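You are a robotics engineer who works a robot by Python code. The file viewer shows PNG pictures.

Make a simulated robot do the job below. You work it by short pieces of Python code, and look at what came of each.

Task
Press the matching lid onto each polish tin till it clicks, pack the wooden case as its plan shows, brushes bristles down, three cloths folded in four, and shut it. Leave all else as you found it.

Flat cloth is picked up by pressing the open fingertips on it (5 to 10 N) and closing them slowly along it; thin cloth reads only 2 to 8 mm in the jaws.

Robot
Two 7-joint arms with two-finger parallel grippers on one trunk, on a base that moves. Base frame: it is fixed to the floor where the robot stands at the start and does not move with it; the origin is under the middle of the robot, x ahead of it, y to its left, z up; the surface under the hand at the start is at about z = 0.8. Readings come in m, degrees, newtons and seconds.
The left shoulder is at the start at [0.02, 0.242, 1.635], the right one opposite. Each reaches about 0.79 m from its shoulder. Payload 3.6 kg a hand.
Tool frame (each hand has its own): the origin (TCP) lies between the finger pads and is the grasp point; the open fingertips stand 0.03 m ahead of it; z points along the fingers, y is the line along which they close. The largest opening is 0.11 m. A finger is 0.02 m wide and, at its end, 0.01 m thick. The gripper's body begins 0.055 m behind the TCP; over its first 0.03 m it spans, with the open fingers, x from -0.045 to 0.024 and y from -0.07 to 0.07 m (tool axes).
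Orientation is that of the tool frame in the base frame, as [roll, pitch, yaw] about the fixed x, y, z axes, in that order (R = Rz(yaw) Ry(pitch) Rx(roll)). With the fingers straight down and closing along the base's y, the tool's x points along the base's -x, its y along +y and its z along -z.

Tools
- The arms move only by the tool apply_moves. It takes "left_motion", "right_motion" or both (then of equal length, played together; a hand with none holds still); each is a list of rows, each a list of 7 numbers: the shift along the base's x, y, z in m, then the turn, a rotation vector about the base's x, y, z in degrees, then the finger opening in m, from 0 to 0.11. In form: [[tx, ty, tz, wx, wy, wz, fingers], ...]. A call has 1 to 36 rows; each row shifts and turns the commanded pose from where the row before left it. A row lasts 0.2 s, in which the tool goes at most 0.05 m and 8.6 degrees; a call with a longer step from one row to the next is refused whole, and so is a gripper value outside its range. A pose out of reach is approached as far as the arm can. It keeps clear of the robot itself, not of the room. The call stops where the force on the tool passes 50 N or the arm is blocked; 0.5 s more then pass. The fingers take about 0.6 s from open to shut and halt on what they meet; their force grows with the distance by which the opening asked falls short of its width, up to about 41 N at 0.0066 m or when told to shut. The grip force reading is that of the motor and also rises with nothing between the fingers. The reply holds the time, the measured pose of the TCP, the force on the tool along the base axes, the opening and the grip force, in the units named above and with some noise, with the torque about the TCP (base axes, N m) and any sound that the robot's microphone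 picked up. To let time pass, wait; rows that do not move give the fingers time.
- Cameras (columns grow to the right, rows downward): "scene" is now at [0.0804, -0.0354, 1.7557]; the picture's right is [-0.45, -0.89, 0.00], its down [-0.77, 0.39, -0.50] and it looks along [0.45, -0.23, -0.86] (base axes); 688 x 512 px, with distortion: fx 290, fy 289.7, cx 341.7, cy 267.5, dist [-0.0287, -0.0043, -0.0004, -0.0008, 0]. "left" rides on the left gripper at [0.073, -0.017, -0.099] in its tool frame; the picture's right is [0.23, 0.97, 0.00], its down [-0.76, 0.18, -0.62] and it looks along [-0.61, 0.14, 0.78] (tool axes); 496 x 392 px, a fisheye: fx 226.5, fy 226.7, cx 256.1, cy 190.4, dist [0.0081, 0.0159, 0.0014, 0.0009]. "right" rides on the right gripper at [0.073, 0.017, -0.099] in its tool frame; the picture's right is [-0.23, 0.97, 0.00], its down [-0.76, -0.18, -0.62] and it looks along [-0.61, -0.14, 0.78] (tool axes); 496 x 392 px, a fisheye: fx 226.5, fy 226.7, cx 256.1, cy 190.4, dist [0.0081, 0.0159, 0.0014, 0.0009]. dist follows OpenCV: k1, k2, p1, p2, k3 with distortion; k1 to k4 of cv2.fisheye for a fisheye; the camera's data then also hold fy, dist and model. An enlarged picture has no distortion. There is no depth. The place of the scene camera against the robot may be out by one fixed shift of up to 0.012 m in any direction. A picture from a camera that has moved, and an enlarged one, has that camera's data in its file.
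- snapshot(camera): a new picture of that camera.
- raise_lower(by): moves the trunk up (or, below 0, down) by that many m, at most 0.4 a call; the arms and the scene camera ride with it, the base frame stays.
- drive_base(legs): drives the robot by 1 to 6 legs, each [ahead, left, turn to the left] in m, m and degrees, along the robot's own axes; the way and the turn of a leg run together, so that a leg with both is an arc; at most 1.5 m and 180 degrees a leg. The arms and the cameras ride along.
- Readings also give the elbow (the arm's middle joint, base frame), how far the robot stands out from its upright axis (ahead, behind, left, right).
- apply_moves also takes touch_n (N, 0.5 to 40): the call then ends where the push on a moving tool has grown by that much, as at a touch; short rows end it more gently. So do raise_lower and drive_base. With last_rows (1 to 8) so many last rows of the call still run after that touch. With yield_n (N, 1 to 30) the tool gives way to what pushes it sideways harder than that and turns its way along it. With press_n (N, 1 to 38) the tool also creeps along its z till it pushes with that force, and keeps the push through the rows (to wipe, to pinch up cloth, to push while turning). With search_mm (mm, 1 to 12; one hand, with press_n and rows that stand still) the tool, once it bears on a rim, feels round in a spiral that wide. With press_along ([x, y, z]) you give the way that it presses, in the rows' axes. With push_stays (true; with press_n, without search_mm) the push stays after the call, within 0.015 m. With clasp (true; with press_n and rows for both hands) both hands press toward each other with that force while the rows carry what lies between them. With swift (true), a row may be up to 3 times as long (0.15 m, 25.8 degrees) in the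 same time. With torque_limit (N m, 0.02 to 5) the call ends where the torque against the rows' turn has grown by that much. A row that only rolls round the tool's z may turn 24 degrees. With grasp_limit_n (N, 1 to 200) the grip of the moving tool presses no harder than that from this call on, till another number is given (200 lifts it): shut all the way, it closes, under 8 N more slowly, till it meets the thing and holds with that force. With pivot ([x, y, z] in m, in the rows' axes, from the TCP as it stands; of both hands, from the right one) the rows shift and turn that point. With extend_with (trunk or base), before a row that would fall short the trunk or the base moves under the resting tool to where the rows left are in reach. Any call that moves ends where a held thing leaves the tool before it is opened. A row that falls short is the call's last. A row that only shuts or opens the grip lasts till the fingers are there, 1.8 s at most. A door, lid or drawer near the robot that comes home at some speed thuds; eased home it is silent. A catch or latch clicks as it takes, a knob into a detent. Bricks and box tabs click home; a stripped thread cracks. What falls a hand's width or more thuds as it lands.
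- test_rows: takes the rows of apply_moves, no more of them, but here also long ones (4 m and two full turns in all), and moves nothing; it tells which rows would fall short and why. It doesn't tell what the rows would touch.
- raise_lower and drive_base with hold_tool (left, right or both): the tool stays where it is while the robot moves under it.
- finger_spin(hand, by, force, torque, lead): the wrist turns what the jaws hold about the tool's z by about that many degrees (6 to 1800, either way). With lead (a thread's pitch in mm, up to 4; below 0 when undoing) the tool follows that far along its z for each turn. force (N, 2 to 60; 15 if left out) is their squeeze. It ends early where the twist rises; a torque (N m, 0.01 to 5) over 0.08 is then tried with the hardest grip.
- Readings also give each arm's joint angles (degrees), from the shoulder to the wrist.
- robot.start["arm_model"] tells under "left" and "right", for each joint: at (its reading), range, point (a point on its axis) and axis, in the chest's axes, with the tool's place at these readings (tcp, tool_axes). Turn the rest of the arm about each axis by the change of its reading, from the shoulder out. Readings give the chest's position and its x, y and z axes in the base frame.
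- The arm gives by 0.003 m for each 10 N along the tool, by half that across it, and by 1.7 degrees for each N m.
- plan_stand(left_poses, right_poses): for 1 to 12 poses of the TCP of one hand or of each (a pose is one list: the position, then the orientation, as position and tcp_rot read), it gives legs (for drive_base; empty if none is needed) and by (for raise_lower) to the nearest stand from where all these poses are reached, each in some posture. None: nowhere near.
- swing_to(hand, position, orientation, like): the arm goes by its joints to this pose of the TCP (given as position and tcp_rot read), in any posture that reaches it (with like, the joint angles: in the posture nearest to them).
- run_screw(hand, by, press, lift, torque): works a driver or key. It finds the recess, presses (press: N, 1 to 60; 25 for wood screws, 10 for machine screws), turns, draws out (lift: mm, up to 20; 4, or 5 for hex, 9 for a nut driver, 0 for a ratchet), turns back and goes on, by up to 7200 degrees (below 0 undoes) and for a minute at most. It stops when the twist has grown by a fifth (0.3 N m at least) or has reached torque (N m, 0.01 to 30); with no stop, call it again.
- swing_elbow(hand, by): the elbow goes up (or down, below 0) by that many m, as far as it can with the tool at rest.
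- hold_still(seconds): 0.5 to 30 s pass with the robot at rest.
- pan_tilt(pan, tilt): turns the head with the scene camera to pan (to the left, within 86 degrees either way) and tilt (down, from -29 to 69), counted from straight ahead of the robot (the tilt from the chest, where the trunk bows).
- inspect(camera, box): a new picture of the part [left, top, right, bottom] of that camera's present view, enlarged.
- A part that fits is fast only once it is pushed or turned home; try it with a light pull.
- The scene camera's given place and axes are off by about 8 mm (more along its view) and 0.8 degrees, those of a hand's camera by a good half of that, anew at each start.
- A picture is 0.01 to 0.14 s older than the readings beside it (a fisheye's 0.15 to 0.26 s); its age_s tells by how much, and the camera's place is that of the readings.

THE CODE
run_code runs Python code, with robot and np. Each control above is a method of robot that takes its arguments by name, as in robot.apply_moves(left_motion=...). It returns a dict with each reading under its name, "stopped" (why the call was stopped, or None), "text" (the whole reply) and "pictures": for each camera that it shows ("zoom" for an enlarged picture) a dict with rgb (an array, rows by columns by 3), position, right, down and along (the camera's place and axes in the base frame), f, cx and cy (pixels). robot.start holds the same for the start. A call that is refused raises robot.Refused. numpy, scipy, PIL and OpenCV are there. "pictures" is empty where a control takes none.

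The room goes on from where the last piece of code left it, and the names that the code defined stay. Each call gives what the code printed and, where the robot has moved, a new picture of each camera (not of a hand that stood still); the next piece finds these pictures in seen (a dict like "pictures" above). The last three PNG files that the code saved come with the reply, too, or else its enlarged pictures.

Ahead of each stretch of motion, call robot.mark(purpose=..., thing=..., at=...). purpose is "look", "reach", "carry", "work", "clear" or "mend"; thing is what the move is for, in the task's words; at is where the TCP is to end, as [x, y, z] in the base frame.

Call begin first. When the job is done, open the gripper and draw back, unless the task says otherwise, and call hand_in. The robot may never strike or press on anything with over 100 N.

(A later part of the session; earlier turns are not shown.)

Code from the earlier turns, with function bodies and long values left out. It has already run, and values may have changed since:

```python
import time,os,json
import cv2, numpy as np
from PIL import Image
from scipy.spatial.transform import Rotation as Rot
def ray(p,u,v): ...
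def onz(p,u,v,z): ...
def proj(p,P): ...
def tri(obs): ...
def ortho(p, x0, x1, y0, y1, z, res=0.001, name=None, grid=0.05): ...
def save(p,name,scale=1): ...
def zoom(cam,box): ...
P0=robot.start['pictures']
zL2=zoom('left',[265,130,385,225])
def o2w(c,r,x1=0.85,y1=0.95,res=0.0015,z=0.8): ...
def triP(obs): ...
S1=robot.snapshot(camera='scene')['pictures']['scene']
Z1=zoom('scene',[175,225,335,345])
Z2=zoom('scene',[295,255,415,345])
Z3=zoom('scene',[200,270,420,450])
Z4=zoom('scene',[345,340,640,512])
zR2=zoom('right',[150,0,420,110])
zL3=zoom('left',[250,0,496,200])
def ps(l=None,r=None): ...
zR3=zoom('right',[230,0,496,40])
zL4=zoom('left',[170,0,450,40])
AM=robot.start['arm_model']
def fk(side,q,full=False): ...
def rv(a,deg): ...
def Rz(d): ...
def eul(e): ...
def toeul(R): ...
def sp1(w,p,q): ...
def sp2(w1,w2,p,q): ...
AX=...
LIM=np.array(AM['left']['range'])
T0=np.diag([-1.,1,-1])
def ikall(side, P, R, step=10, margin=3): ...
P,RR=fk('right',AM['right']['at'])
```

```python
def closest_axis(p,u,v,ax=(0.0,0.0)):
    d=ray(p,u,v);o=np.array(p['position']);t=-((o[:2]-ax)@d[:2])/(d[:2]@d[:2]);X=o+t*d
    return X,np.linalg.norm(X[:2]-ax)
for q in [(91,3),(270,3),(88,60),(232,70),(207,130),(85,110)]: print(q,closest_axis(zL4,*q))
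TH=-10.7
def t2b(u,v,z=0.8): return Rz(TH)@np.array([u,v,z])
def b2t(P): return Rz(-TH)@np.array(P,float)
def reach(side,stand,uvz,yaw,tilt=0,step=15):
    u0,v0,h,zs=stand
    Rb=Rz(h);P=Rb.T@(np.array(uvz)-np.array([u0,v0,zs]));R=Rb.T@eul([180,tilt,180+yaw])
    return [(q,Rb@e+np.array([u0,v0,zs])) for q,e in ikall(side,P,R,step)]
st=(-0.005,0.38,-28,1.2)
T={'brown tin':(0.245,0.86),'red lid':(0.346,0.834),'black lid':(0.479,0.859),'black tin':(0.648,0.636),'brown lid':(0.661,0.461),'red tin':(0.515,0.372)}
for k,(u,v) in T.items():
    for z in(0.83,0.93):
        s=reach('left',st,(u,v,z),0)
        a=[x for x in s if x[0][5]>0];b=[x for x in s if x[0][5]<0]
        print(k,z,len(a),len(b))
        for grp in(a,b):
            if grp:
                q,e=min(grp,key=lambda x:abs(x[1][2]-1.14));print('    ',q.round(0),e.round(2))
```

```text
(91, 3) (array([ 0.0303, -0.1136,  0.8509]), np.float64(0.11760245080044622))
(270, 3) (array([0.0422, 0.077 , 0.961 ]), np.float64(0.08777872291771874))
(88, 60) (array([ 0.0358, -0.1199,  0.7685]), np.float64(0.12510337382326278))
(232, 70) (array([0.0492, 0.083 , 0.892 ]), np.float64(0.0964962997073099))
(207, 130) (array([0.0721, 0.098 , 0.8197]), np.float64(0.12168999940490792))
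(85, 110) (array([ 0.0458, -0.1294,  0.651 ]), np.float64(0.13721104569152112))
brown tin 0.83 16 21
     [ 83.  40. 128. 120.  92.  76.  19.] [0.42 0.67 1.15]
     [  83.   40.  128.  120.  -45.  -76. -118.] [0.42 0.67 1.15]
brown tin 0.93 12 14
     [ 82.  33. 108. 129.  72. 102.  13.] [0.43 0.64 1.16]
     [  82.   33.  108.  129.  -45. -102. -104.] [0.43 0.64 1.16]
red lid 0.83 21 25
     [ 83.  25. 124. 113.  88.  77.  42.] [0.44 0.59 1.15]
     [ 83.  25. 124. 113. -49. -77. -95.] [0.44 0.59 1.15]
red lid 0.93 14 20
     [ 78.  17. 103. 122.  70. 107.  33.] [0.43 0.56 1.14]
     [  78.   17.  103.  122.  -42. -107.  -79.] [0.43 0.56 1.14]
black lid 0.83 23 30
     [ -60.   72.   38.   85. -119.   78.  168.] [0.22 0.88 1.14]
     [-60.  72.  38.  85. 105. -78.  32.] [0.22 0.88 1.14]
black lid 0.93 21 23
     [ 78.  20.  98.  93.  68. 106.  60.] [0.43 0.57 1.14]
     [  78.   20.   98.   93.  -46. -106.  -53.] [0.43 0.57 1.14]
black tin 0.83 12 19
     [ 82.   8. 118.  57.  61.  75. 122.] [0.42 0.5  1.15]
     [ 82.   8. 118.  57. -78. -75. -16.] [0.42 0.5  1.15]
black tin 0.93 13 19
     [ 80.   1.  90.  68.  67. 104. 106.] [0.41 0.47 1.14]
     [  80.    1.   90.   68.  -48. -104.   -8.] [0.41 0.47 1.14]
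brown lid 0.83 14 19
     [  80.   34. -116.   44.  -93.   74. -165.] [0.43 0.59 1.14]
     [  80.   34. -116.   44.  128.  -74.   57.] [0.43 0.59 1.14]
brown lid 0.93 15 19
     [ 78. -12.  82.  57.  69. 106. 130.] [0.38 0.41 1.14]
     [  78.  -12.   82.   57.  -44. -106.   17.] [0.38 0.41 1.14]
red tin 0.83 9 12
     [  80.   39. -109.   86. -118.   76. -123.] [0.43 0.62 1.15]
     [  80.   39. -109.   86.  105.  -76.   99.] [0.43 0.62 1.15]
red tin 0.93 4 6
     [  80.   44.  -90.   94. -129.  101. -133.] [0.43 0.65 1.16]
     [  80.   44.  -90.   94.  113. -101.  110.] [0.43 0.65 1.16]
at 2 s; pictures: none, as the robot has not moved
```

```python
LAST={}
def rd(r,show=True):
    global LAST
    LAST={k:v for k,v in r.items() if k not in('pictures','text')} if 'left_position' in r and 'right_position' in r else {**LAST,**{k:v for k,v in r.items() if k not in('pictures','text')}}
    if show: print(r['text'])
    return r
rd(robot.start,False); 
def leg_to(x,y,h):
    x0,y0,h0=LAST['robot x, y, heading'];D=Rz(-h0)@np.array([x-x0,y-y0,0]);t=h-h0
    k=1 if abs(t)<1e-3 else np.radians(t/2)/np.sin(np.radians(t/2))
    D=k*Rz(-t/2)@D
    return [float(D[0]),float(D[1]),float(t)]
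D=t2b(-0.008,0.38);lg=leg_to(D[0],D[1],TH-28);print(D,lg)
robot.mark(purpose='reach',thing='lids and polish tins',at=[0.32,0.135,1.258])
r=rd(robot.drive_base(legs=[lg]))
r=rd(robot.pan_tilt(pan=48,tilt=52),False)
PIC={}
def snap(name,cams=('scene','left','right')):
    PIC[name]={c:robot.snapshot(camera=c)['pictures'][c] for c in cams}
    PIC[name]['rd']=dict(LAST)
    return PIC[name]
PIC['start']=dict(P0);PIC['start']['rd']={k:v for k,v in robot.start.items() if k not in('pictures','text')}
PIC['s1']={'scene':S1}
snap('A0');
```

```text
[0.0627 0.3749 0.8   ] [-0.06619823643014992, 0.3834197760066186, -38.900000000000006]
clock: 4.9
left_position: [0.3133, 0.135, 1.2587]
left_tcp_rot: [179.9, 0.0, 141.2]
left_ft_force: [0.3, -0.1, 0.0]
left_ft_torque: [0.02, 0.04, 0.0]
left_width: 0.1099
left_finger_force: 0.1
left_joint angles: [74.9, 4.9, -107.4, 90.6, -130.9, 85.6, -114.4]
left_elbow: [0.464, 0.3651, 1.5451]
right_position: [0.1013, -0.1004, 1.2491]
right_tcp_rot: [179.6, 0.0, 141.4]
right_ft_force: [0.0, -0.2, -0.1]
right_ft_torque: [0.03, 0.01, 0.0]
right_width: 0.1099
right_finger_force: 0.0
right_joint angles: [1.8, 14.2, 10.0, 113.3, 125.9, 159.1, 106.6]
right_elbow: [-0.0931, 0.0879, 1.3352]
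trunk travel left (down, up): [-0.749, 0.014]
robot x, y, heading: [0.0661, 0.3725, -39.0]
stands out: [0.41, 0.28, 0.3, 0.42]
chest position: [0.0631, 0.3749, 1.6351]
chest axes: [[0.7807, -0.6249, -0.0001], [0.6249, 0.7807, 0.0013], [-0.0007, -0.0011, 1.0]]
head pan, tilt: [28.0, 50.1]
at 6 s; pictures: scene, right, left
```

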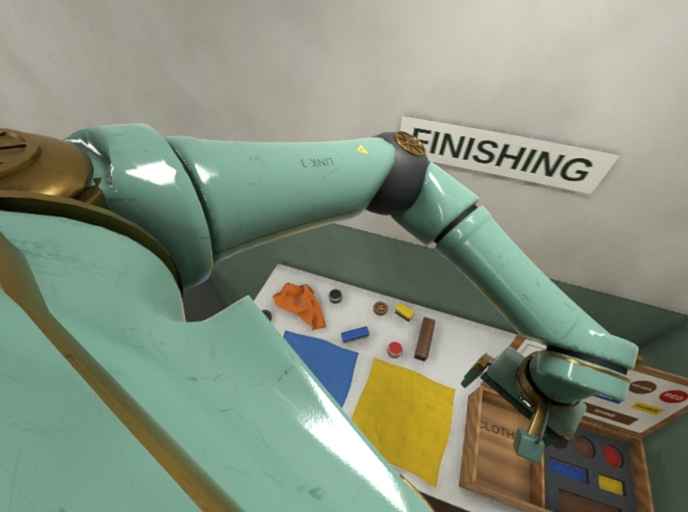

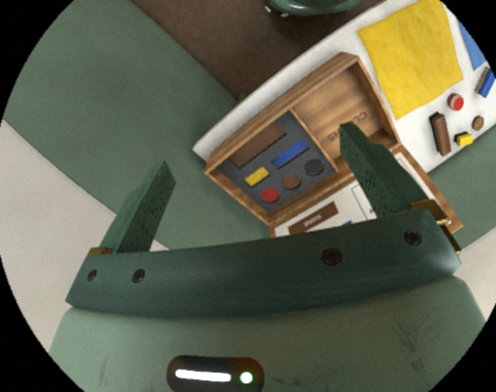

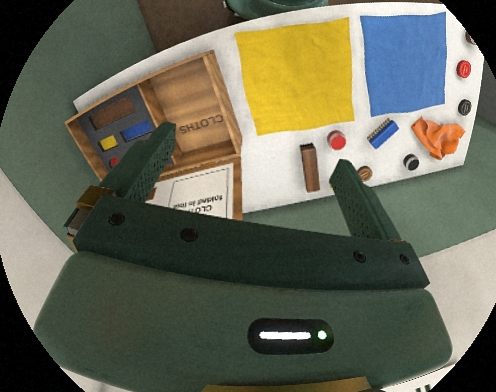

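```python
A_s1=zoom('scene',[260,250,470,400]);A_s2=zoom('scene',[330,340,520,500]);A_s3=zoom('scene',[450,370,660,512])
A_l1=zoom('left',[220,0,370,150]);A_l2=zoom('left',[350,0,490,150]);A_l3=zoom('left',[60,30,250,190]);A_l4=zoom('left',[290,100,480,210])
A_r1=zoom('right',[185,40,405,240]);A_r2=zoom('right',[340,0,496,160])
def sheet(ps,name,cols=2):
    ims=[p['rgb'] if isinstance(p,dict) else p for p in ps];h=max(i.shape[0] for i in ims);w=max(i.shape[1] for i in ims)
    rows=(len(ims)+cols-1)//cols;o=np.zeros((rows*h,cols*w,3),np.uint8)
    for k,i in enumerate(ims): o[k//cols*h:k//cols*h+i.shape[0],k%cols*w:k%cols*w+i.shape[1]]=i
    Image.fromarray(o).save(name)
sheet([A_s1,A_s2,A_s3],'a.png');sheet([A_l1,A_l2,A_l3,A_l4],'b.png');sheet([A_r1,A_r2],'c.png')
```

```text
at 6 s; pictures: a.png, b.png, c.png
```

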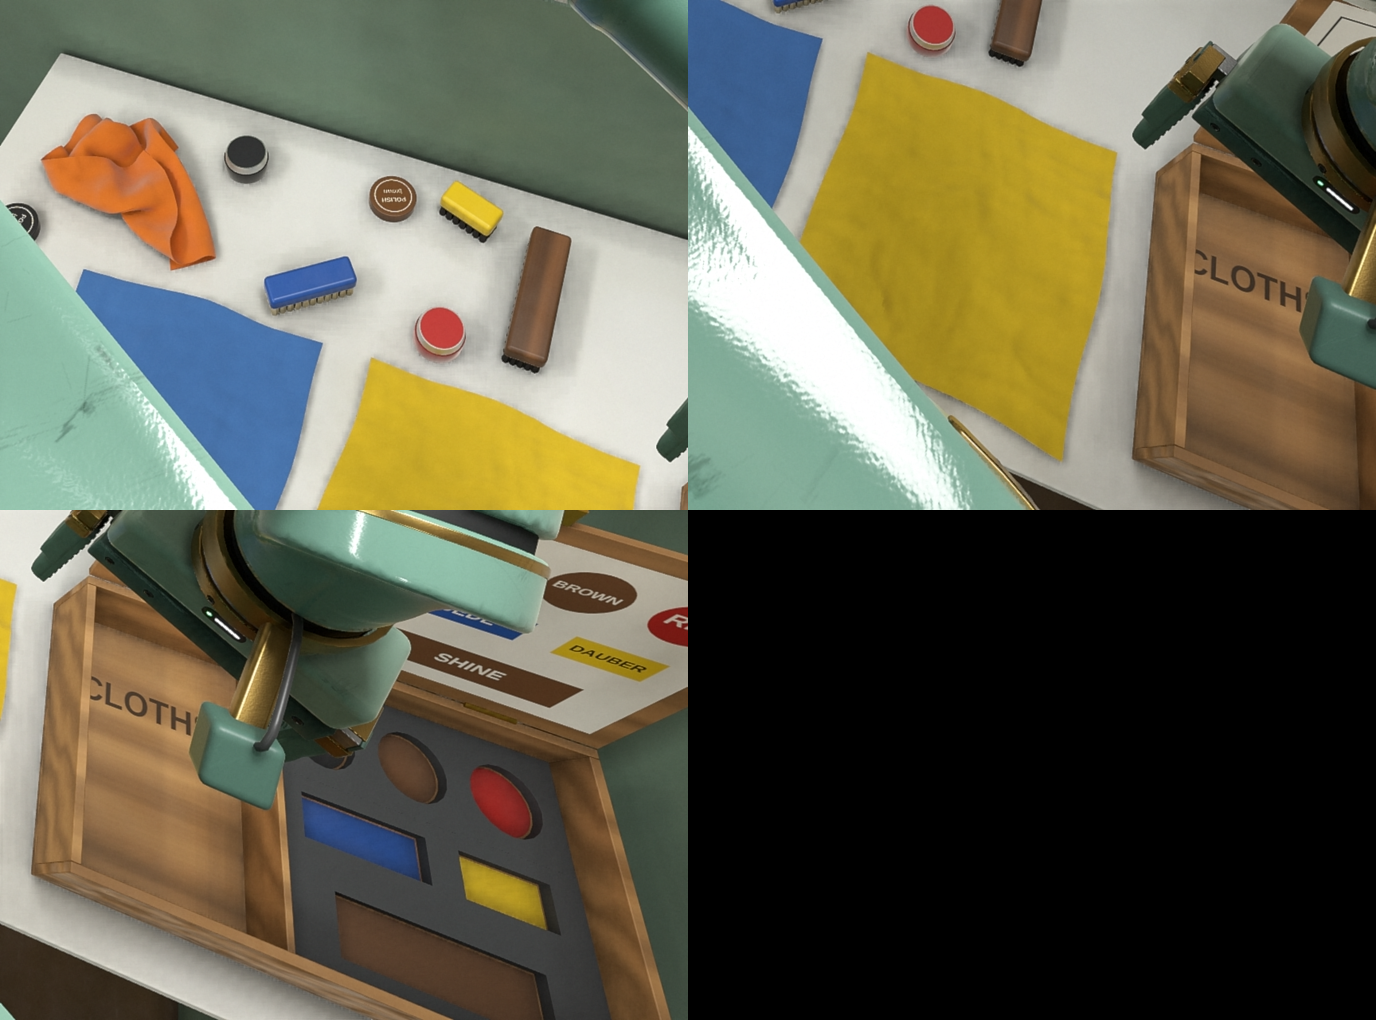

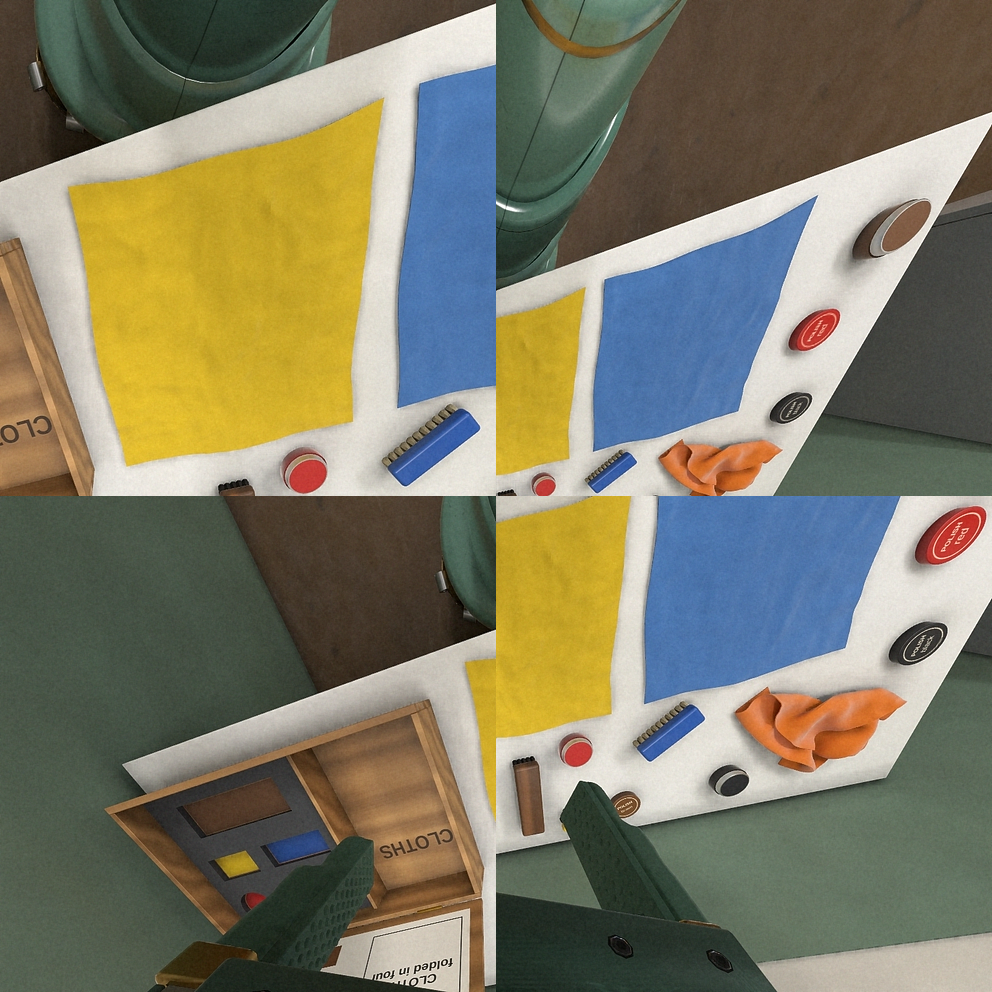

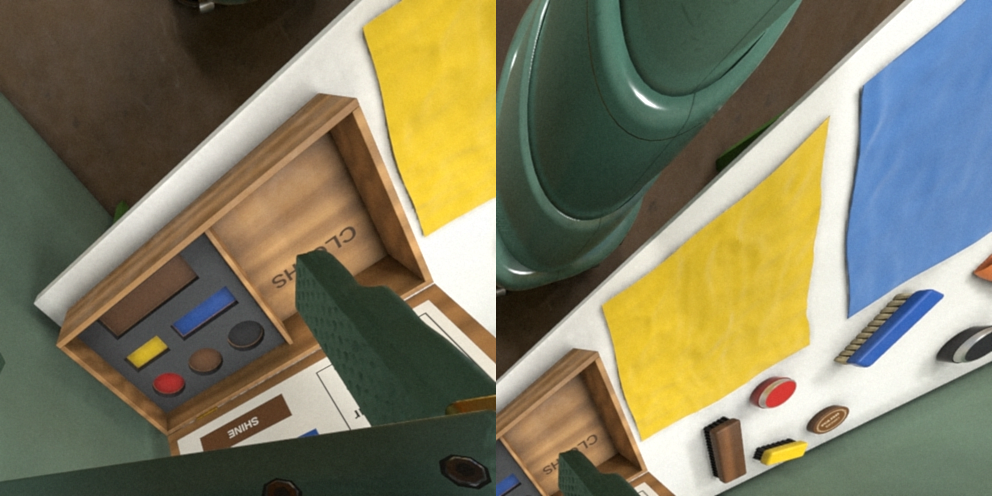

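```python
from scipy.optimize import least_squares
OBS=[]  # (cam, stand, posekey, pic, name, u, v)
def add(cam,stand,pic,d,key=None):
    for n,(u,v) in d.items(): OBS.append((cam,stand,key or cam+stand,pic,n,u,v))
add('scene','0',Z1,dict(T_nl=(31,352),T_fl=(476,29),B_nl=(163,445),B_fl=(398,244),B_fr=(612,390),Y_fl=(658,419),tin_brown=(142,317),tin_black=(616,170),lid_red=(261,273),lid_black=(347,179)))
add('scene','0',Z2,dict(B_fr=(134,352),Y_fl=(195,391),tin_red=(310,376),tin_black=(139,57),lid_brown=(335,179)))
add('scene','0',Z3,dict(B_nl=(72,168),B_fl=(226,36),B_fr=(367,131),B_nr=(218,292),Y_nl=(234,305),Y_fl=(398,151),Y_fr=(565,288),Y_nr=(406,484)))
add('scene','A',A_s1,dict(T_fl=(62,53),B_fl=(84,269),B_fr=(322,343),Y_fl=(372,358),Y_fr=(640,466),tin_black=(246,153),tin_red=(439,328),lid_brown=(393,195)))
add('scene','A',A_s2,dict(Y_fl=(180,53),Y_fr=(429,153),Y_nr=(375,461),B_fr=(134,39)))
add('left','A',A_l1,dict(Y_nr=(69,185),Y_nl=(384,98),Y_fl=(353,421),Y_fr=(127,466),B_nr=(420,82),B_fr=(398,408),tin_red=(306,474)))
add('left','A',A_l2,dict(Y_nl=(90,287),B_nr=(109,279),B_nl=(321,196),B_fl=(243,411),B_fr=(98,451),tin_brown=(410,226),lid_red=(320,331),lid_black=(298,409)))
add('left','A',A_l3,dict(T_nr=(122,268),C_nr=(104,313),C_nl=(431,211),Y_nr=(465,165)))
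add('left','A',A_l4,dict(T_fl=(390,282),B_fl=(351,151),B_fr=(149,207),Y_fl=(114,216),tin_black=(238,288),tin_red=(80,256),lid_brown=(130,310)))
add('right','A',A_r1,dict(T_nr=(34,302),Y_nr=(362,27),Y_fr=(424,236),C_nl=(356,98),C_nr=(56,345)))
add('right','A',A_r2,dict(Y_nr=(105,306),Y_nl=(333,116),Y_fl=(313,344),Y_fr=(145,440),B_nr=(365,86),B_fr=(352,318),tin_red=(286,393),lid_brown=(334,420)))
add('right','0',zR3,dict(Y_nl=(484,179),C_nl=(330,176),B_fr=(355,361),tin_red=(297,386)))
add('right','0',zR2,dict(T_nr=(113,128),C_nr=(134,150)))
add('left','0',zL4,dict(Y_nr=(177,242),Y_nl=(254,303),B_nr=(263,304),B_nl=(324,340),B_fr=(196,381),T_nl=(363,356),C_nl=(160,238)))
add('left','0',zL3,dict(Y_nr=(110,293),Y_nl=(203,361),B_nr=(214,368),B_nl=(290,410),T_nl=(335,430),Y_fr=(37,414),B_fr=(132,455)))
add('left','0',zL2,dict(Y_fr=(49,65),B_fr=(387,229),lid_brown=(234,381)))
# first scene zoom (head turned right)
print(os.listdir('pics')[:12])
CAL={c:np.zeros(6) for c in('scene','left','right')}
def cor(p,cam,cal=None):
    c=CAL[cam] if cal is None else cal
    M=np.stack([p['right'],p['down'],p['along']],1);U,_,Vt=np.linalg.svd(M);M=U@Vt
    M2=M@Rot.from_rotvec(c[:3]).as_matrix();q=dict(p)
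    q['position']=np.array(p['position'])+M@c[3:6];q['right'],q['down'],q['along']=M2.T
    return q
def BA(OBS,standsig=(0.01,1.0),posesig=(0.002,0.15),verbose=True,extra=None):
    names=sorted({o[4] for o in OBS});stands=sorted({o[1] for o in OBS}-{'0'});keys=sorted({o[2] for o in OBS})
    X0=[tri([(o[3],o[5],o[6]) for o in OBS if o[4]==n])[0] if len({o[2] for o in OBS if o[4]==n})>1 else [onz(o[3],o[5],o[6],0.8) for o in OBS if o[4]==n][0] for n in names]
    cams=['scene','left','right'];n1=18;n2=n1+3*len(stands);n3=n2+6*len(keys)
    D=[];Ms=[];O=[]
    for o in OBS:
        p=o[3];M=np.stack([p['right'],p['down'],p['along']],1);U,_,Vt=np.linalg.svd(M);M=U@Vt
        D.append(M.T@ray(p,o[5],o[6]));Ms.append(M);O.append(p['position'])
    D=np.array(D);Ms=np.array(Ms);O=np.array(O);F=np.array([min(o[3]['f'],900) for o in OBS])
    ci=np.array([cams.index(o[0]) for o in OBS]);si=np.array([stands.index(o[1])+1 if o[1]!='0' else 0 for o in OBS]);ki=np.array([keys.index(o[2]) for o in OBS]);ni=np.array([names.index(o[4]) for o in OBS])
    def f(x,raw=False):
        c=x[:n1].reshape(3,6);s=np.vstack([np.zeros(3),x[n1:n2].reshape(-1,3)]);k=x[n2:n3].reshape(-1,6);X=x[n3:].reshape(-1,3)
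        d=np.einsum('nij,nj->ni',Ms,Rot.from_rotvec(c[ci,:3]).apply(D));o=O+np.einsum('nij,nj->ni',Ms,c[ci,3:])
        d=Rot.from_rotvec(k[ki,:3]).apply(d);o=o+k[ki,3:]
        Rs=Rot.from_rotvec(np.outer(s[si,2],[0,0,1]));ctr=np.array([0.06,0.37,0])
        d=Rs.apply(d);o=Rs.apply(o-ctr)+ctr+np.c_[s[si,:2],np.zeros(len(si))]
        w=X[ni]-o;w/=np.linalg.norm(w,axis=1)[:,None];e=(w-d)*F[:,None]
        if raw: return np.linalg.norm(e,axis=1)
        pri=[(c/np.array([[np.radians(.6)]*3+[.008,.008,.012],[np.radians(.35)]*3+[.003,.003,.005],[np.radians(.35)]*3+[.003,.003,.005]])).ravel(),
             (s[1:]/np.array([standsig[0]]*2+[np.radians(standsig[1])])).ravel(),(k/np.array([np.radians(posesig[1])]*3+[posesig[0]]*3)).ravel()]
        tz=[X[i,2] for i,n in enumerate(names) if n[:2]=='T_'];cz=[X[i,2] for i,n in enumerate(names) if n[:2] in('Y_','B_')]
        pri+=[(np.array(tz)-np.mean(cz)+0.003)/0.0015,(np.array(cz)-np.mean(cz))/0.001]
        if extra: pri.append(extra(dict(zip(names,X)),c))
        return np.concatenate([e.ravel()/1.2]+pri)
    sol=least_squares(f,np.r_[np.zeros(n3),np.ravel(X0)],loss='soft_l1',f_scale=2,x_scale='jac');x=sol.x
    c=x[:n1].reshape(3,6);X=dict(zip(names,x[n3:].reshape(-1,3)));e=f(x,True)
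    if verbose:
        for i,n in enumerate(cams): print(n,np.degrees(c[i,:3]).round(2),(c[i,3:]*1000).round(1))
        for i,n in enumerate(stands): s=x[n1+3*i:n1+3*i+3];print('stand',n,(s[:2]*1000).round(1),np.degrees(s[2]).round(2))
        for i,n in enumerate(keys): s=x[n2+6*i:n2+6*i+6];print('  pose',n,np.degrees(s[:3]).round(2),(s[3:]*1000).round(1))
        print('rms',np.sqrt(np.mean(e**2)),[(o[2],o[4],round(a,1)) for o,a in zip(OBS,e) if a>3])
    return dict(zip(cams,c)),X
c,X=BA(OBS)
for n,v in X.items(): print(n,v,b2t(v))
```

```text
['011_zoom.png', '001_scene.png', '021_right.json', '001_right.png', '031_zoom.json', '024_zoom.json', '012_zoom.json', '004_zoom.png', '013_zoom.json', '033_zoom.png', '022_zoom.json', '009_scene.png']
scene [0.48 0.14 0.02] [ 5.   5.7 10.5]
left [-0.03  0.18  0.07] [ 0.8  2.3 -4.1]
right [-0.22 -0.22 -0.2 ] [-0.9 -1.2  2.3]
stand A [0.1 4.5] 0.01
  pose left0 [ 0.06 -0.01  0.  ] [0.3 1.  0.3]
  pose leftA [-0.01  0.02  0.01] [-0.4 -0.4  0.8]
  pose right0 [-0.02 -0.03 -0.03] [ 0.3 -0.6 -0.4]
  pose rightA [-0.03  0.03  0.04] [-0.4  0.5 -0.3]
  pose scene0 [-0.01  0.01  0.01] [-0.7 -0.6  0.5]
  pose sceneA [ 0.   -0.04 -0.01] [ 0.8  0.  -0.9]
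rms 1.0566722748372974 [('right0', 'C_nl', np.float64(3.1)), ('left0', 'C_nl', np.float64(4.5)), ('left0', 'B_fr', np.float64(4.8))]
B_fl [0.6006 0.6605 0.7913] [0.4675 0.7605 0.7913]
B_fr [0.5586 0.3862 0.7907] [0.4772 0.4832 0.7907]
B_nl [0.3248 0.7052 0.7912] [0.1882 0.7533 0.7912]
B_nr [0.2833 0.4312 0.7913] [0.1983 0.4763 0.7913]
C_nl [0.2346 0.0795 0.8698] [0.2157 0.1217 0.8698]
C_nr [ 0.1452 -0.3566  0.8924] [ 0.2088 -0.3234  0.8924]
T_fl [0.9006 0.7772 0.7882] [0.7407 0.9309 0.7882]
T_nl [0.3398 0.8867 0.7883] [0.1693 0.9344 0.7883]
T_nr [ 0.0961 -0.3809  0.7879] [ 0.1651 -0.3564  0.7879]
Y_fl [0.551  0.3337 0.7914] [0.4794 0.4302 0.7914]
Y_fr [0.4849 0.0645 0.7914] [0.4644 0.1534 0.7914]
Y_nl [0.2801 0.4035 0.7912] [0.2003 0.4485 0.7912]
Y_nr [0.2145 0.1338 0.7915] [0.186  0.1713 0.7915]
lid_black [0.6389 0.7523 0.801 ] [0.4881 0.8578 0.801 ]
lid_brown [0.745  0.3274 0.8017] [0.6713 0.46   0.8017]
lid_red [0.51   0.7583 0.7889] [0.3604 0.8398 0.7889]
tin_black [0.7668 0.505  0.8174] [0.6597 0.6386 0.8174]
tin_brown [0.4087 0.8034 0.8135] [0.2524 0.8653 0.8135]
tin_red [0.5876 0.2669 0.8082] [0.5278 0.3713 0.8082]
at 6 s; pictures: none, as the robot has not moved
```

```python
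CAL=c;XW=X
def chest(): return np.array(LAST['chest position']),np.array(LAST['chest axes']).T
def pose(side): return np.array(LAST[side+'_position']),eul(LAST[side+'_tcp_rot'])
def sols(side,P,R,step=10,dz=0,ch=None):
    c0,Rc=chest() if ch is None else ch;c0=c0+np.array([0,0,dz])
    return [(q,Rc@e+c0) for q,e in ikall(side,Rc.T@(np.array(P)-c0),Rc.T@R,step)]
def TR(yaw=0,tilt=0): return Rz(TH)@eul([180,tilt,180+yaw])
Pr,Rr=pose('right');print(b2t(Pr))
c0,Rc=chest()
Pt=t2b(0.17,-0.04,1.25);Rt=TR(-28)
for dz in (0,-0.25,-0.43):
    print(dz)
    for q,e in sols('right',Pt+np.array([0,0,max(dz,-0.22)]),Rt,15,dz):
        if q[5]<0: print(q.round(0),b2t(e).round(2))
q0=np.array(LAST['right_joint angles'])
q1=min([q for q,e in sols('right',Pt,Rt) if q[5]<0],key=lambda q:abs(q[1]-55)+abs(q[0]-15));print(q1)
for s in np.linspace(0,1,11):
    P,R,pts,_=fk('right',q0+(q1-q0)*s,True);print(round(s,1),b2t(Rc@P+c0).round(2),b2t(Rc@R[:,2]).round(2),b2t(Rc@pts[3]+c0).round(2))
```

```text
[ 0.1184 -0.0786  1.2495]
0
[  13.  -18.   25.  111.   38. -150.   30.] [0.02 0.19 1.35]
[  97.   49. -140.  111.   92.  -55.   79.] [-0.01 -0.14  1.64]
[  82.   56. -118.  111.   91.  -70.   80.] [-0.05 -0.15  1.59]
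[ 60.  59. -91. 111.  90. -85.  80.] [-0.08 -0.14  1.54]
[ 39.  57. -63. 111.  90. -99.  80.] [-0.1  -0.12  1.49]
[  23.   49.  -41.  111.   89. -114.   80.] [-0.12 -0.09  1.44]
[  14.   39.  -26.  111.   88. -128.   79.] [-0.12 -0.05  1.4 ]
[   9.   28.  -14.  111.   87. -142.   78.] [-0.11  0.    1.36]
[   7.   16.   -4.  111.   85. -155.   76.] [-0.09  0.05  1.34]
-0.25
[ 103.   50. -142.  114.   95.  -57.   79.] [-0.02 -0.14  1.41]
[  88.   58. -120.  114.   95.  -73.   81.] [-0.06 -0.15  1.36]
[ 65.  61. -91. 114.  95. -88.  82.] [-0.08 -0.14  1.31]
[  41.   58.  -62.  114.   95. -104.   83.] [-0.1  -0.13  1.25]
[  25.   51.  -40.  114.   95. -120.   84.] [-0.11 -0.1   1.2 ]
[  16.   40.  -24.  114.   96. -136.   86.] [-0.11 -0.05  1.16]
[  11.   29.  -13.  114.   99. -154.   90.] [-0.1  -0.01  1.12]
-0.43
[-33. 140.  18. 123. 133. -58.  61.] [-0.06 -0.09  1.4 ]
[-40. 129.  31. 123. 128. -73.  72.] [-0.08 -0.12  1.35]
[ 124.   61. -128.  123.  126.  -90.   82.] [-0.09 -0.14  1.29]
[-56. 119.  52. 123. 126. -90.  82.] [-0.09 -0.14  1.29]
[  98.   66.  -96.  123.  128. -108.   92.] [-0.1  -0.15  1.22]
[  68.   63.  -62.  123.  133. -129.  103.] [-0.09 -0.15  1.16]
[  50.   55.  -37.  123.  148. -157.  123.] [-0.07 -0.13  1.1 ]
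[  16.2479   42.8962  -30.3816  110.5554   88.5456 -123.4698   79.3802]
0.0 [ 0.12 -0.08  1.25] [ 0.  0. -1.] [-0.11  0.07  1.34]
0.1 [ 0.12 -0.17  1.28] [-0.06 -0.5  -0.87] [-0.11  0.05  1.34]
0.2 [ 0.15 -0.23  1.35] [ 0.04 -0.86 -0.51] [-0.11  0.04  1.35]
0.3 [ 0.2  -0.25  1.44] [ 0.28 -0.96 -0.07] [-0.11  0.03  1.35]
0.4 [ 0.27 -0.2   1.51] [ 0.57 -0.77  0.28] [-0.11  0.01  1.36]
0.5 [ 0.32 -0.12  1.54] [ 0.83 -0.37  0.42] [-0.11 -0.    1.37]
0.6 [ 0.35 -0.03  1.51] [0.95 0.08 0.29] [-0.11 -0.02  1.38]
0.7 [0.34 0.04 1.44] [ 0.9   0.43 -0.06] [-0.11 -0.03  1.38]
0.8 [0.3  0.06 1.35] [ 0.68  0.54 -0.5 ] [-0.11 -0.04  1.39]
0.9 [0.24 0.03 1.28] [ 0.34  0.38 -0.86] [-0.11 -0.05  1.4 ]
1.0 [ 0.17 -0.04  1.25] [ 0. -0. -1.] [-0.12 -0.06  1.41]
at 6 s; pictures: none, as the robot has not moved
```

```python
Pt=t2b(0.19,-0.03,1.27);Rt=TR(-20)
q1=min([q for q,e in sols('right',Pt,Rt) if q[5]<0],key=lambda q:abs(q[5]+95));print(q1)
robot.mark(purpose='reach',thing='right hand ready over the table for the brushes',at=Pt.tolist())
try:
    r=rd(robot.swing_to(hand='right',position=Pt.tolist(),orientation=toeul(Rt).tolist(),like=q1.tolist()))
except robot.Refused as e: print('refused',e)
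```

```text
[ 49.7774  55.5609 -72.919  110.5396  93.6433 -98.5569  75.6264]
clock: 11.5
left_position: [0.3146, 0.1362, 1.2586]
left_tcp_rot: [-180.0, 0.0, 141.2]
left_ft_force: [0.3, 0.1, 0.1]
left_ft_torque: [-0.02, 0.03, 0.0]
left_width: 0.1099
left_finger_force: 0.1
left_joint angles: [74.9, 4.9, -107.4, 90.7, -130.9, 85.6, -114.4]
left_elbow: [0.464, 0.3651, 1.5451]
right_position: [0.1813, -0.0656, 1.2693]
right_tcp_rot: [-180.0, 0.0, 149.4]
right_ft_force: [0.0, -0.1, -0.1]
right_ft_torque: [0.02, 0.01, 0.0]
right_width: 0.1099
right_finger_force: 0.1
right_joint angles: [49.9, 55.6, -73.0, 110.4, 93.7, -98.4, 75.3]
right_elbow: [-0.1001, -0.1119, 1.513]
trunk travel left (down, up): [-0.749, 0.014]
robot x, y, heading: [0.0662, 0.3725, -39.0]
stands out: [0.42, 0.28, 0.31, 0.55]
chest position: [0.064, 0.3763, 1.6346]
chest axes: [[0.7807, -0.6249, -0.0001], [0.6249, 0.7807, 0.0001], [0.0, -0.0001, 1.0]]
head pan, tilt: [48.0, 52.0]
at 11 s; pictures: scene, right
```

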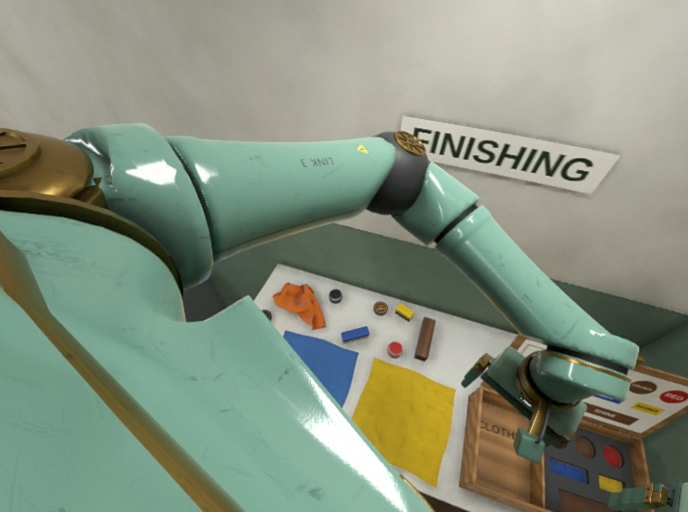

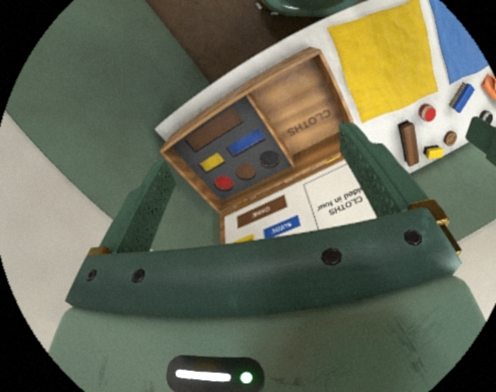

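```python
robot.mark(purpose='reach',thing='brown lid',at=[0.3146,0.136,1.0])
r=rd(robot.raise_lower(by=-0.26))
snap('A1');
```

```text
clock: 15.2
left_position: [0.3139, 0.1364, 0.9992]
left_tcp_rot: [-180.0, 0.0, 141.2]
left_ft_force: [0.1, 0.3, -0.1]
left_ft_torque: [-0.03, 0.01, 0.0]
left_width: 0.1099
left_finger_force: 0.1
left_joint angles: [87.1, 0.3, -120.2, 93.0, -116.7, 70.8, -104.0]
left_elbow: [0.4671, 0.334, 1.3362]
right_position: [0.1811, -0.0647, 1.0101]
right_tcp_rot: [179.9, 0.0, 149.4]
right_ft_force: [-0.1, -0.4, 0.0]
right_ft_torque: [0.06, -0.01, 0.01]
right_width: 0.1099
right_finger_force: 0.1
right_joint angles: [51.9, 57.1, -74.5, 113.1, 93.0, -97.4, 76.8]
right_elbow: [-0.0967, -0.1199, 1.2581]
trunk travel left (down, up): [-0.489, 0.274]
robot x, y, heading: [0.0661, 0.3726, -39.0]
stands out: [0.42, 0.28, 0.31, 0.56]
chest position: [0.0726, 0.3694, 1.3759]
chest axes: [[0.7803, -0.6246, -0.0314], [0.6249, 0.7807, 0.0001], [0.0245, -0.0198, 0.9995]]
head pan, tilt: [48.0, 52.0]
at 15 s; pictures: scene, right, left
```

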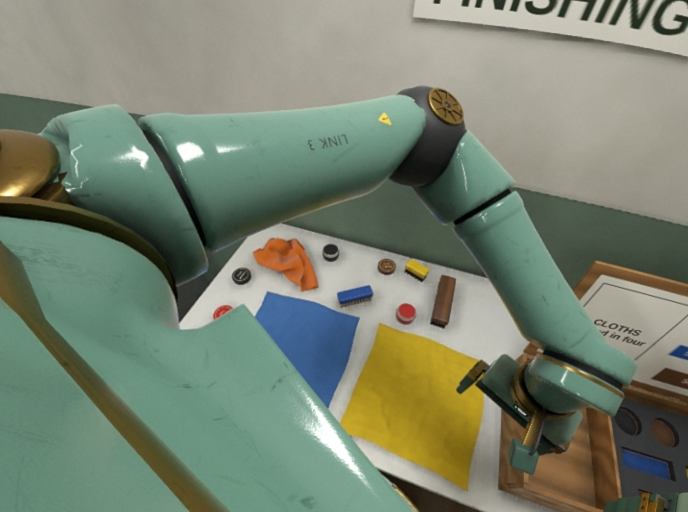

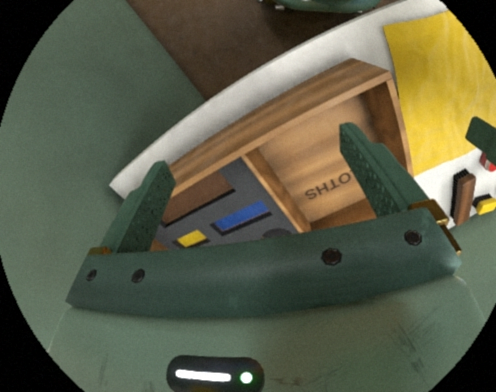

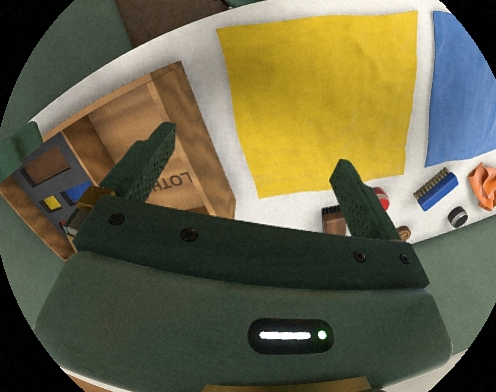

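```python
x0,y0,h0=LAST['robot x, y, heading']
for d in np.arange(0.44,0.86,0.03):
    P=np.array([x0,y0,0])+Rz(h0)@np.array([d,0.242,0.82]);o=ps(l=[list(P)+[180,0,180+h0]])
    print(round(d,2),o and (o.get('legs'),o.get('by')))
B_l1=zoom('left',[200,0,430,215]);B_l2=zoom('left',[400,120,496,240]);B_l3=zoom('left',[0,50,250,270]);B_r1=zoom('right',[100,40,420,260]);B_s1=zoom('scene',[205,215,375,340]);B_s2=zoom('scene',[325,240,485,360]);B_s3=zoom('scene',[320,310,560,500])
sheet([B_l1,B_l2,B_l3,B_r1],'a.png');sheet([B_s1,B_s2,B_s3],'b.png')
```

```text
0.44 ([], -0.1)
0.47 ([], -0.2)
0.5 ([], -0.2)
0.53 ([], -0.2)
0.56 ([], -0.3)
0.59 ([[0.075, 0.0, 0.0]], -0.2)
0.62 ([], -0.4)
0.65 ([[0.075, 0.0, 0.0], [0.0, 0.0, -15.0]], -0.2)
0.68 ([[0.0, 0.0, -30.0]], -0.3)
0.71 ([[0.075, 0.0, 0.0], [0.0, 0.0, -30.0]], -0.2)
0.74 ([[0.15, -0.15, 0.0], [0.0, 0.0, -30.0]], -0.2)
0.77 ([[0.15, -0.15, 0.0], [0.0, 0.0, -30.0]], -0.2)
0.8 ([[0.15, -0.15, 0.0], [0.0, 0.0, -30.0]], -0.2)
0.83 ([[0.15, -0.15, 0.0], [0.0, 0.0, -30.0]], -0.2)
at 15 s; pictures: scene, a.png, b.png
```

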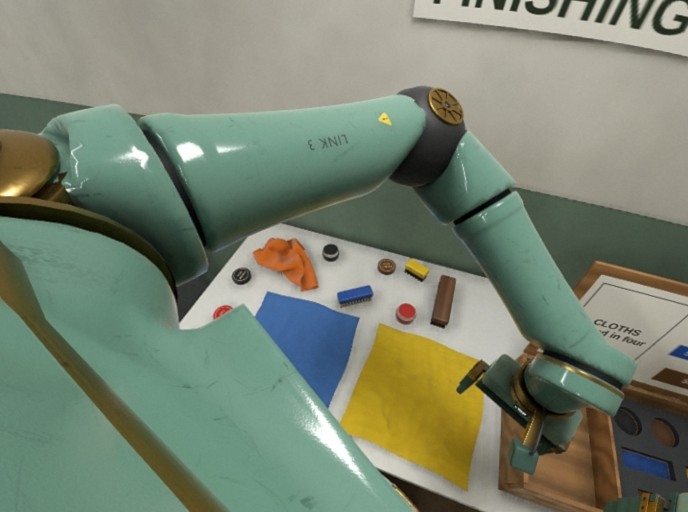

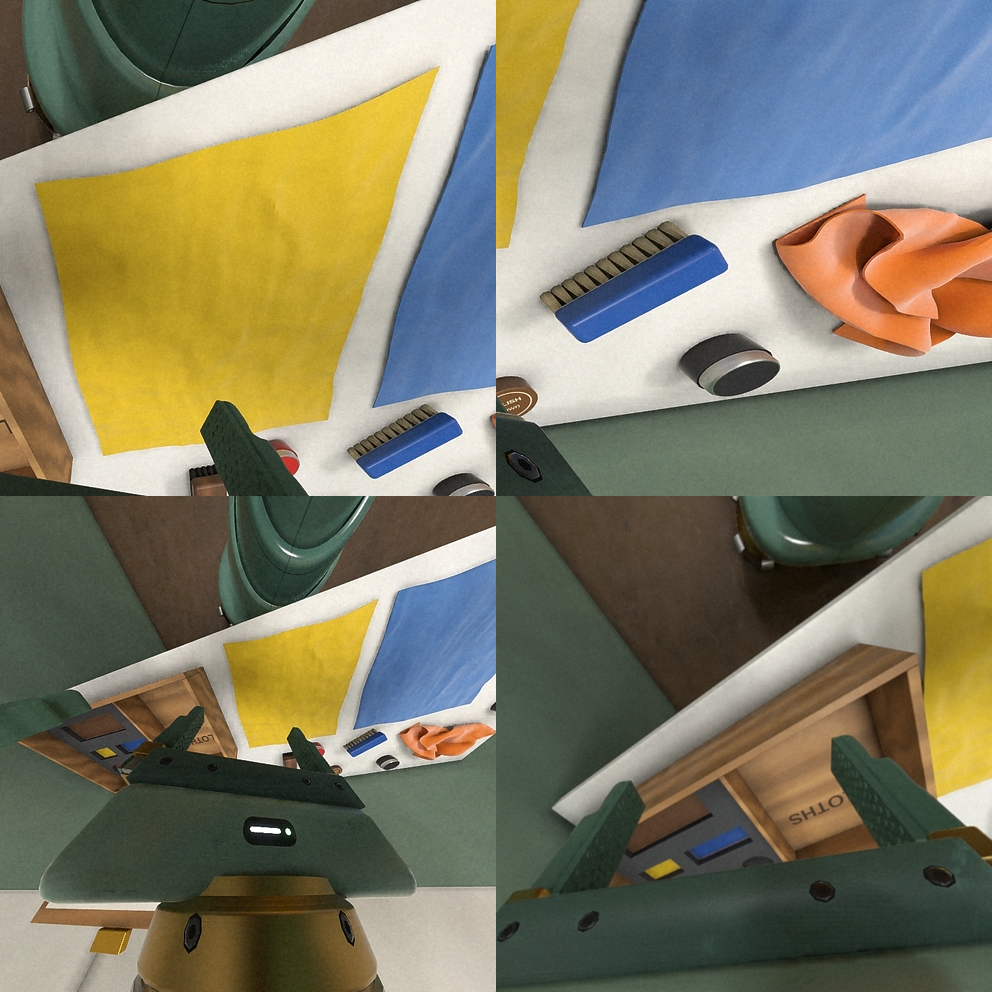

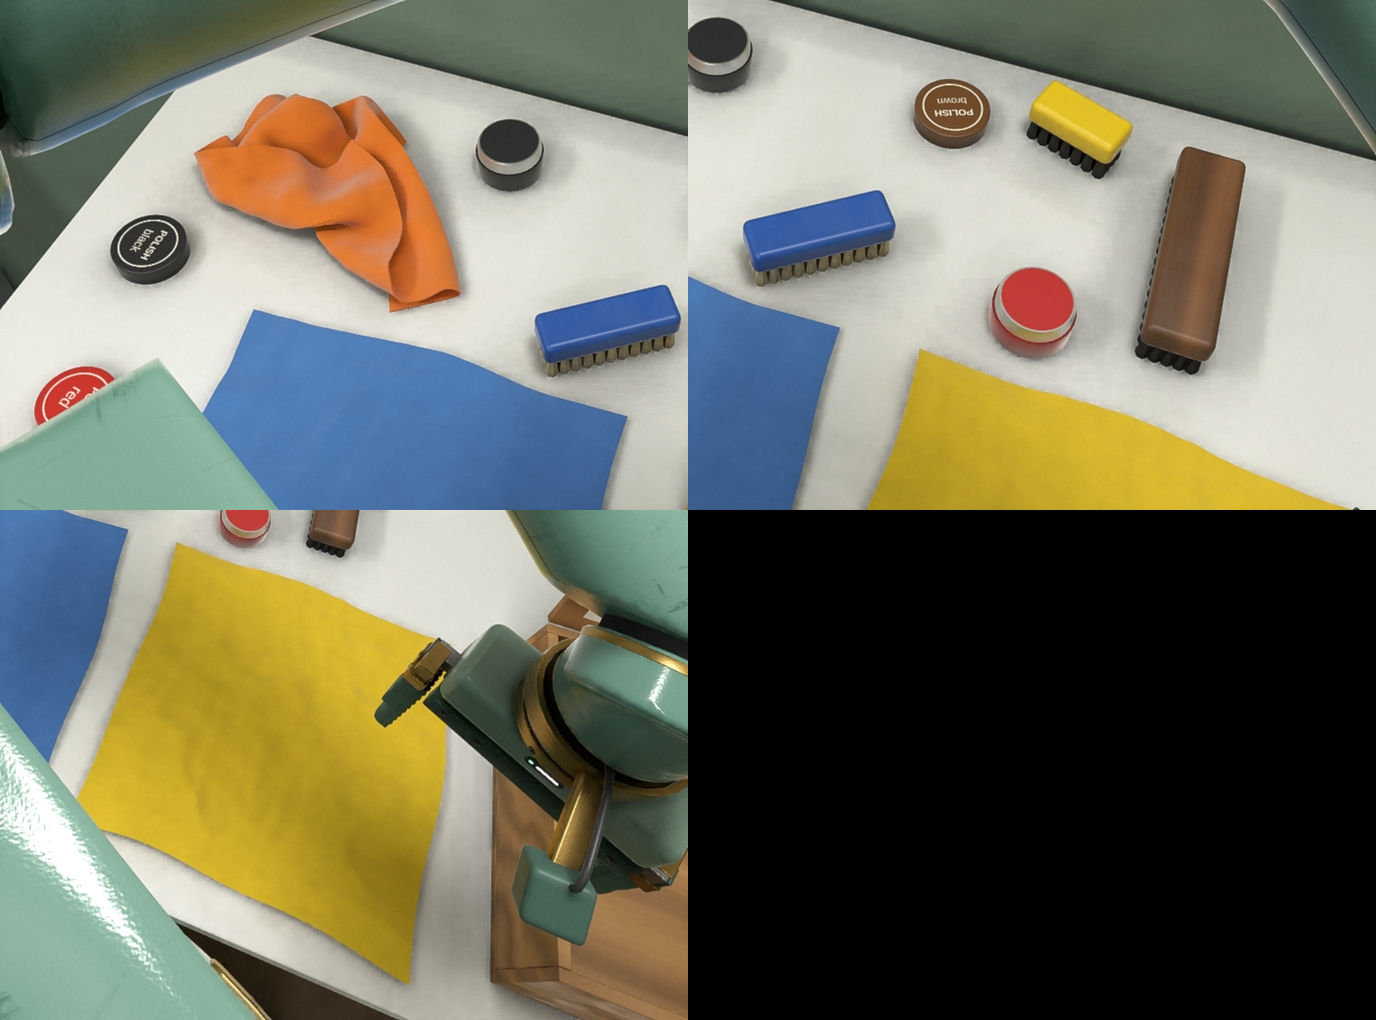

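```python
add('scene','A',B_s1,dict(B_fl=(254,310),B_fr=(628,417),tin_black=(510,142),lid_black=(149,242)),'sA1')
add('scene','A',B_s2,dict(B_fr=(152,327),Y_fl=(231,349),tin_red=(347,299),lid_brown=(264,107),tin_black=(31,39)),'sA1')
add('scene','A',B_s3,dict(Y_fl=(176,33),Y_nl=(69,315),Y_nr=(409,474),B_fr=(128,19)),'sA1')
add('left','A',B_l1,dict(Y_nr=(35,183),Y_nl=(440,66),Y_fl=(328,420),Y_fr=(104,456),B_fr=(373,408),B_nr=(491,45)),'lA1')
add('left','A',B_l2,dict(B_fr=(86,227),tin_black=(248,376)),'lA1')
add('right','A',B_r1,dict(T_nr=(56,312),C_nl=(422,157)),'rA1')
OBS=[o for o in OBS if not(o[4]=='C_nl' and o[2] in('leftA',))]
add('scene','0',S1,dict(S_tr=(543,158),S_br=(523,198),S_tl=(366,104)));add('scene','0',P0['scene'],dict(S_tr=(194,67),S_br=(211,112)),'s00');add('scene','A',PIC['A0']['scene'],dict(S_tr=(619,154),S_br=(592,194),S_tl=(402,117)))
CAL,XW=BA(OBS)
for n,v in XW.items(): print(n,v,b2t(v))
robot.mark(purpose='reach',thing='brown lid',at=[0.3146,0.136,1.0])
r=rd(robot.raise_lower(by=-0.15,hold_tool='both'))
```

```text
scene [0.35 0.27 0.09] [ 8.6  7.6 19.4]
left [-0.07  0.14  0.16] [ 0.2  2.6 -5.8]
right [-0.07  0.05 -0.07] [ 1.  -1.5  2. ]
stand A [ 2.  -2.1] 0.0
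  pose lA1 [ 0.05 -0.04 -0.03] [ 0.  -0.7  0.5]
  pose left0 [ 0.02 -0.02  0.  ] [0.4 0.6 0.4]
  pose leftA [-0.03  0.04  0.02] [-0.4  0.4  0.4]
  pose rA1 [0.02 0.01 0.04] [-0.5  0.3 -1. ]
  pose right0 [ 0.02 -0.02 -0.04] [0.  0.2 0.2]
  pose rightA [-0.03  0.02  0.01] [ 0.4 -0.   0.1]
  pose s00 [-0.01 -0.03 -0.02] [ 0.1 -0.3  0.4]
  pose sA1 [-0.02  0.05 -0.01] [ 0.  -0.  -1.2]
  pose scene0 [ 0.02 -0.02  0.03] [-0.6 -0.4  0.8]
  pose sceneA [-0.   -0.02 -0.02] [ 0.4 -0.  -0.6]
rms 0.8801325310343203 [('left0', 'B_fr', np.float64(4.8))]
B_fl [0.5936 0.6414 0.8066] [0.4642 0.7405 0.8066]
B_fr [0.5526 0.3743 0.8059] [0.4735 0.4704 0.8059]
B_nl [0.3248 0.6856 0.8065] [0.1919 0.734  0.8065]
B_nr [0.2837 0.4185 0.8066] [0.2011 0.4639 0.8066]
C_nl [0.228  0.065  0.9066] [0.212  0.1062 0.9066]
C_nr [ 0.1477 -0.3503  0.9049] [ 0.2101 -0.3168  0.9049]
S_br [ 0.7316 -0.0676  1.3818] [0.7315 0.0694 1.3818]
S_tl [0.8158 0.3459 1.4663] [0.7374 0.4914 1.4663]
S_tr [ 0.7415 -0.0672  1.4678] [0.7411 0.0716 1.4678]
T_fl [0.8858 0.7542 0.8036] [0.7304 0.9055 0.8036]
T_nl [0.3397 0.8623 0.8036] [0.1737 0.9104 0.8036]
T_nr [ 0.0997 -0.3735  0.8033] [ 0.1673 -0.3485  0.8033]
Y_fl [0.545  0.3236 0.8068] [0.4754 0.4192 0.8068]
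Y_fr [0.4801 0.0605 0.8067] [0.4605 0.1486 0.8067]
Y_nl [0.2795 0.391  0.8068] [0.2021 0.4361 0.8068]
Y_nr [0.2162 0.1286 0.8067] [0.1885 0.1665 0.8067]
lid_black [0.6296 0.7286 0.8193] [0.4834 0.8328 0.8193]
lid_brown [0.7339 0.3166 0.8165] [0.6624 0.4474 0.8165]
lid_red [0.5047 0.7356 0.8059] [0.3593 0.8165 0.8059]
tin_black [0.7547 0.4889 0.8327] [0.6508 0.6205 0.8327]
tin_brown [0.4064 0.7802 0.8293] [0.2545 0.8421 0.8293]
tin_red [0.5796 0.2575 0.8259] [0.5217 0.3607 0.8259]
clock: 17.9
left_position: [0.3143, 0.1364, 0.9996]
left_tcp_rot: [179.9, 0.0, 141.2]
left_ft_force: [0.2, 0.0, -0.3]
left_ft_torque: [0.0, 0.02, 0.01]
left_width: 0.1099
left_finger_force: 0.0
left_joint angles: [109.0, 5.0, -108.0, 109.2, -107.3, 83.3, -103.1]
left_elbow: [0.5021, 0.3352, 1.284]
right_position: [0.1815, -0.0659, 1.0105]
right_tcp_rot: [179.8, 0.0, 149.4]
right_ft_force: [0.3, -0.2, 0.0]
right_ft_torque: [0.03, 0.04, 0.0]
right_width: 0.1099
right_finger_force: 0.0
right_joint angles: [75.0, 65.2, -70.5, 129.5, 122.5, -117.2, 93.7]
right_elbow: [-0.094, -0.1548, 1.177]
trunk travel left (down, up): [-0.339, 0.424]
robot x, y, heading: [0.0661, 0.3725, -39.0]
stands out: [0.43, 0.28, 0.31, 0.58]
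chest position: [0.0962, 0.3506, 1.2274]
chest axes: [[0.7756, -0.6208, -0.1142], [0.6249, 0.7807, 0.0001], [0.0891, -0.0715, 0.9935]]
head pan, tilt: [48.0, 52.0]
at 18 s; pictures: scene
```

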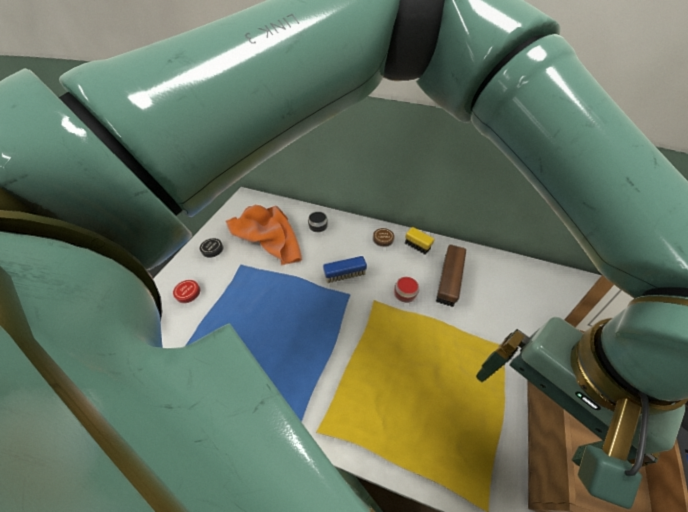

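```python
snap('A2')
C_s1=zoom('scene',[165,180,345,315]);C_s2=zoom('scene',[315,200,485,325]);C_s3=zoom('scene',[290,290,590,512])
sheet([C_s1,C_s2,C_s3],'b.png')
def orthoT(p,u0,u1,v0,v1,z,res=0.001,name=None,grid=0.05):
    q=dict(p);M=Rz(-TH)
    for k in('position','right','down','along'): q[k]=M@np.array(p[k])
    return ortho(q,u0,u1,v0,v1,z,res,name,grid)
_=orthoT(cor(PIC['A2']['scene'],'scene'),0.15,0.78,0.05,0.95,0.815,0.00075,'o.png')
```

```text
at 18 s; pictures: b.png, o.png
```

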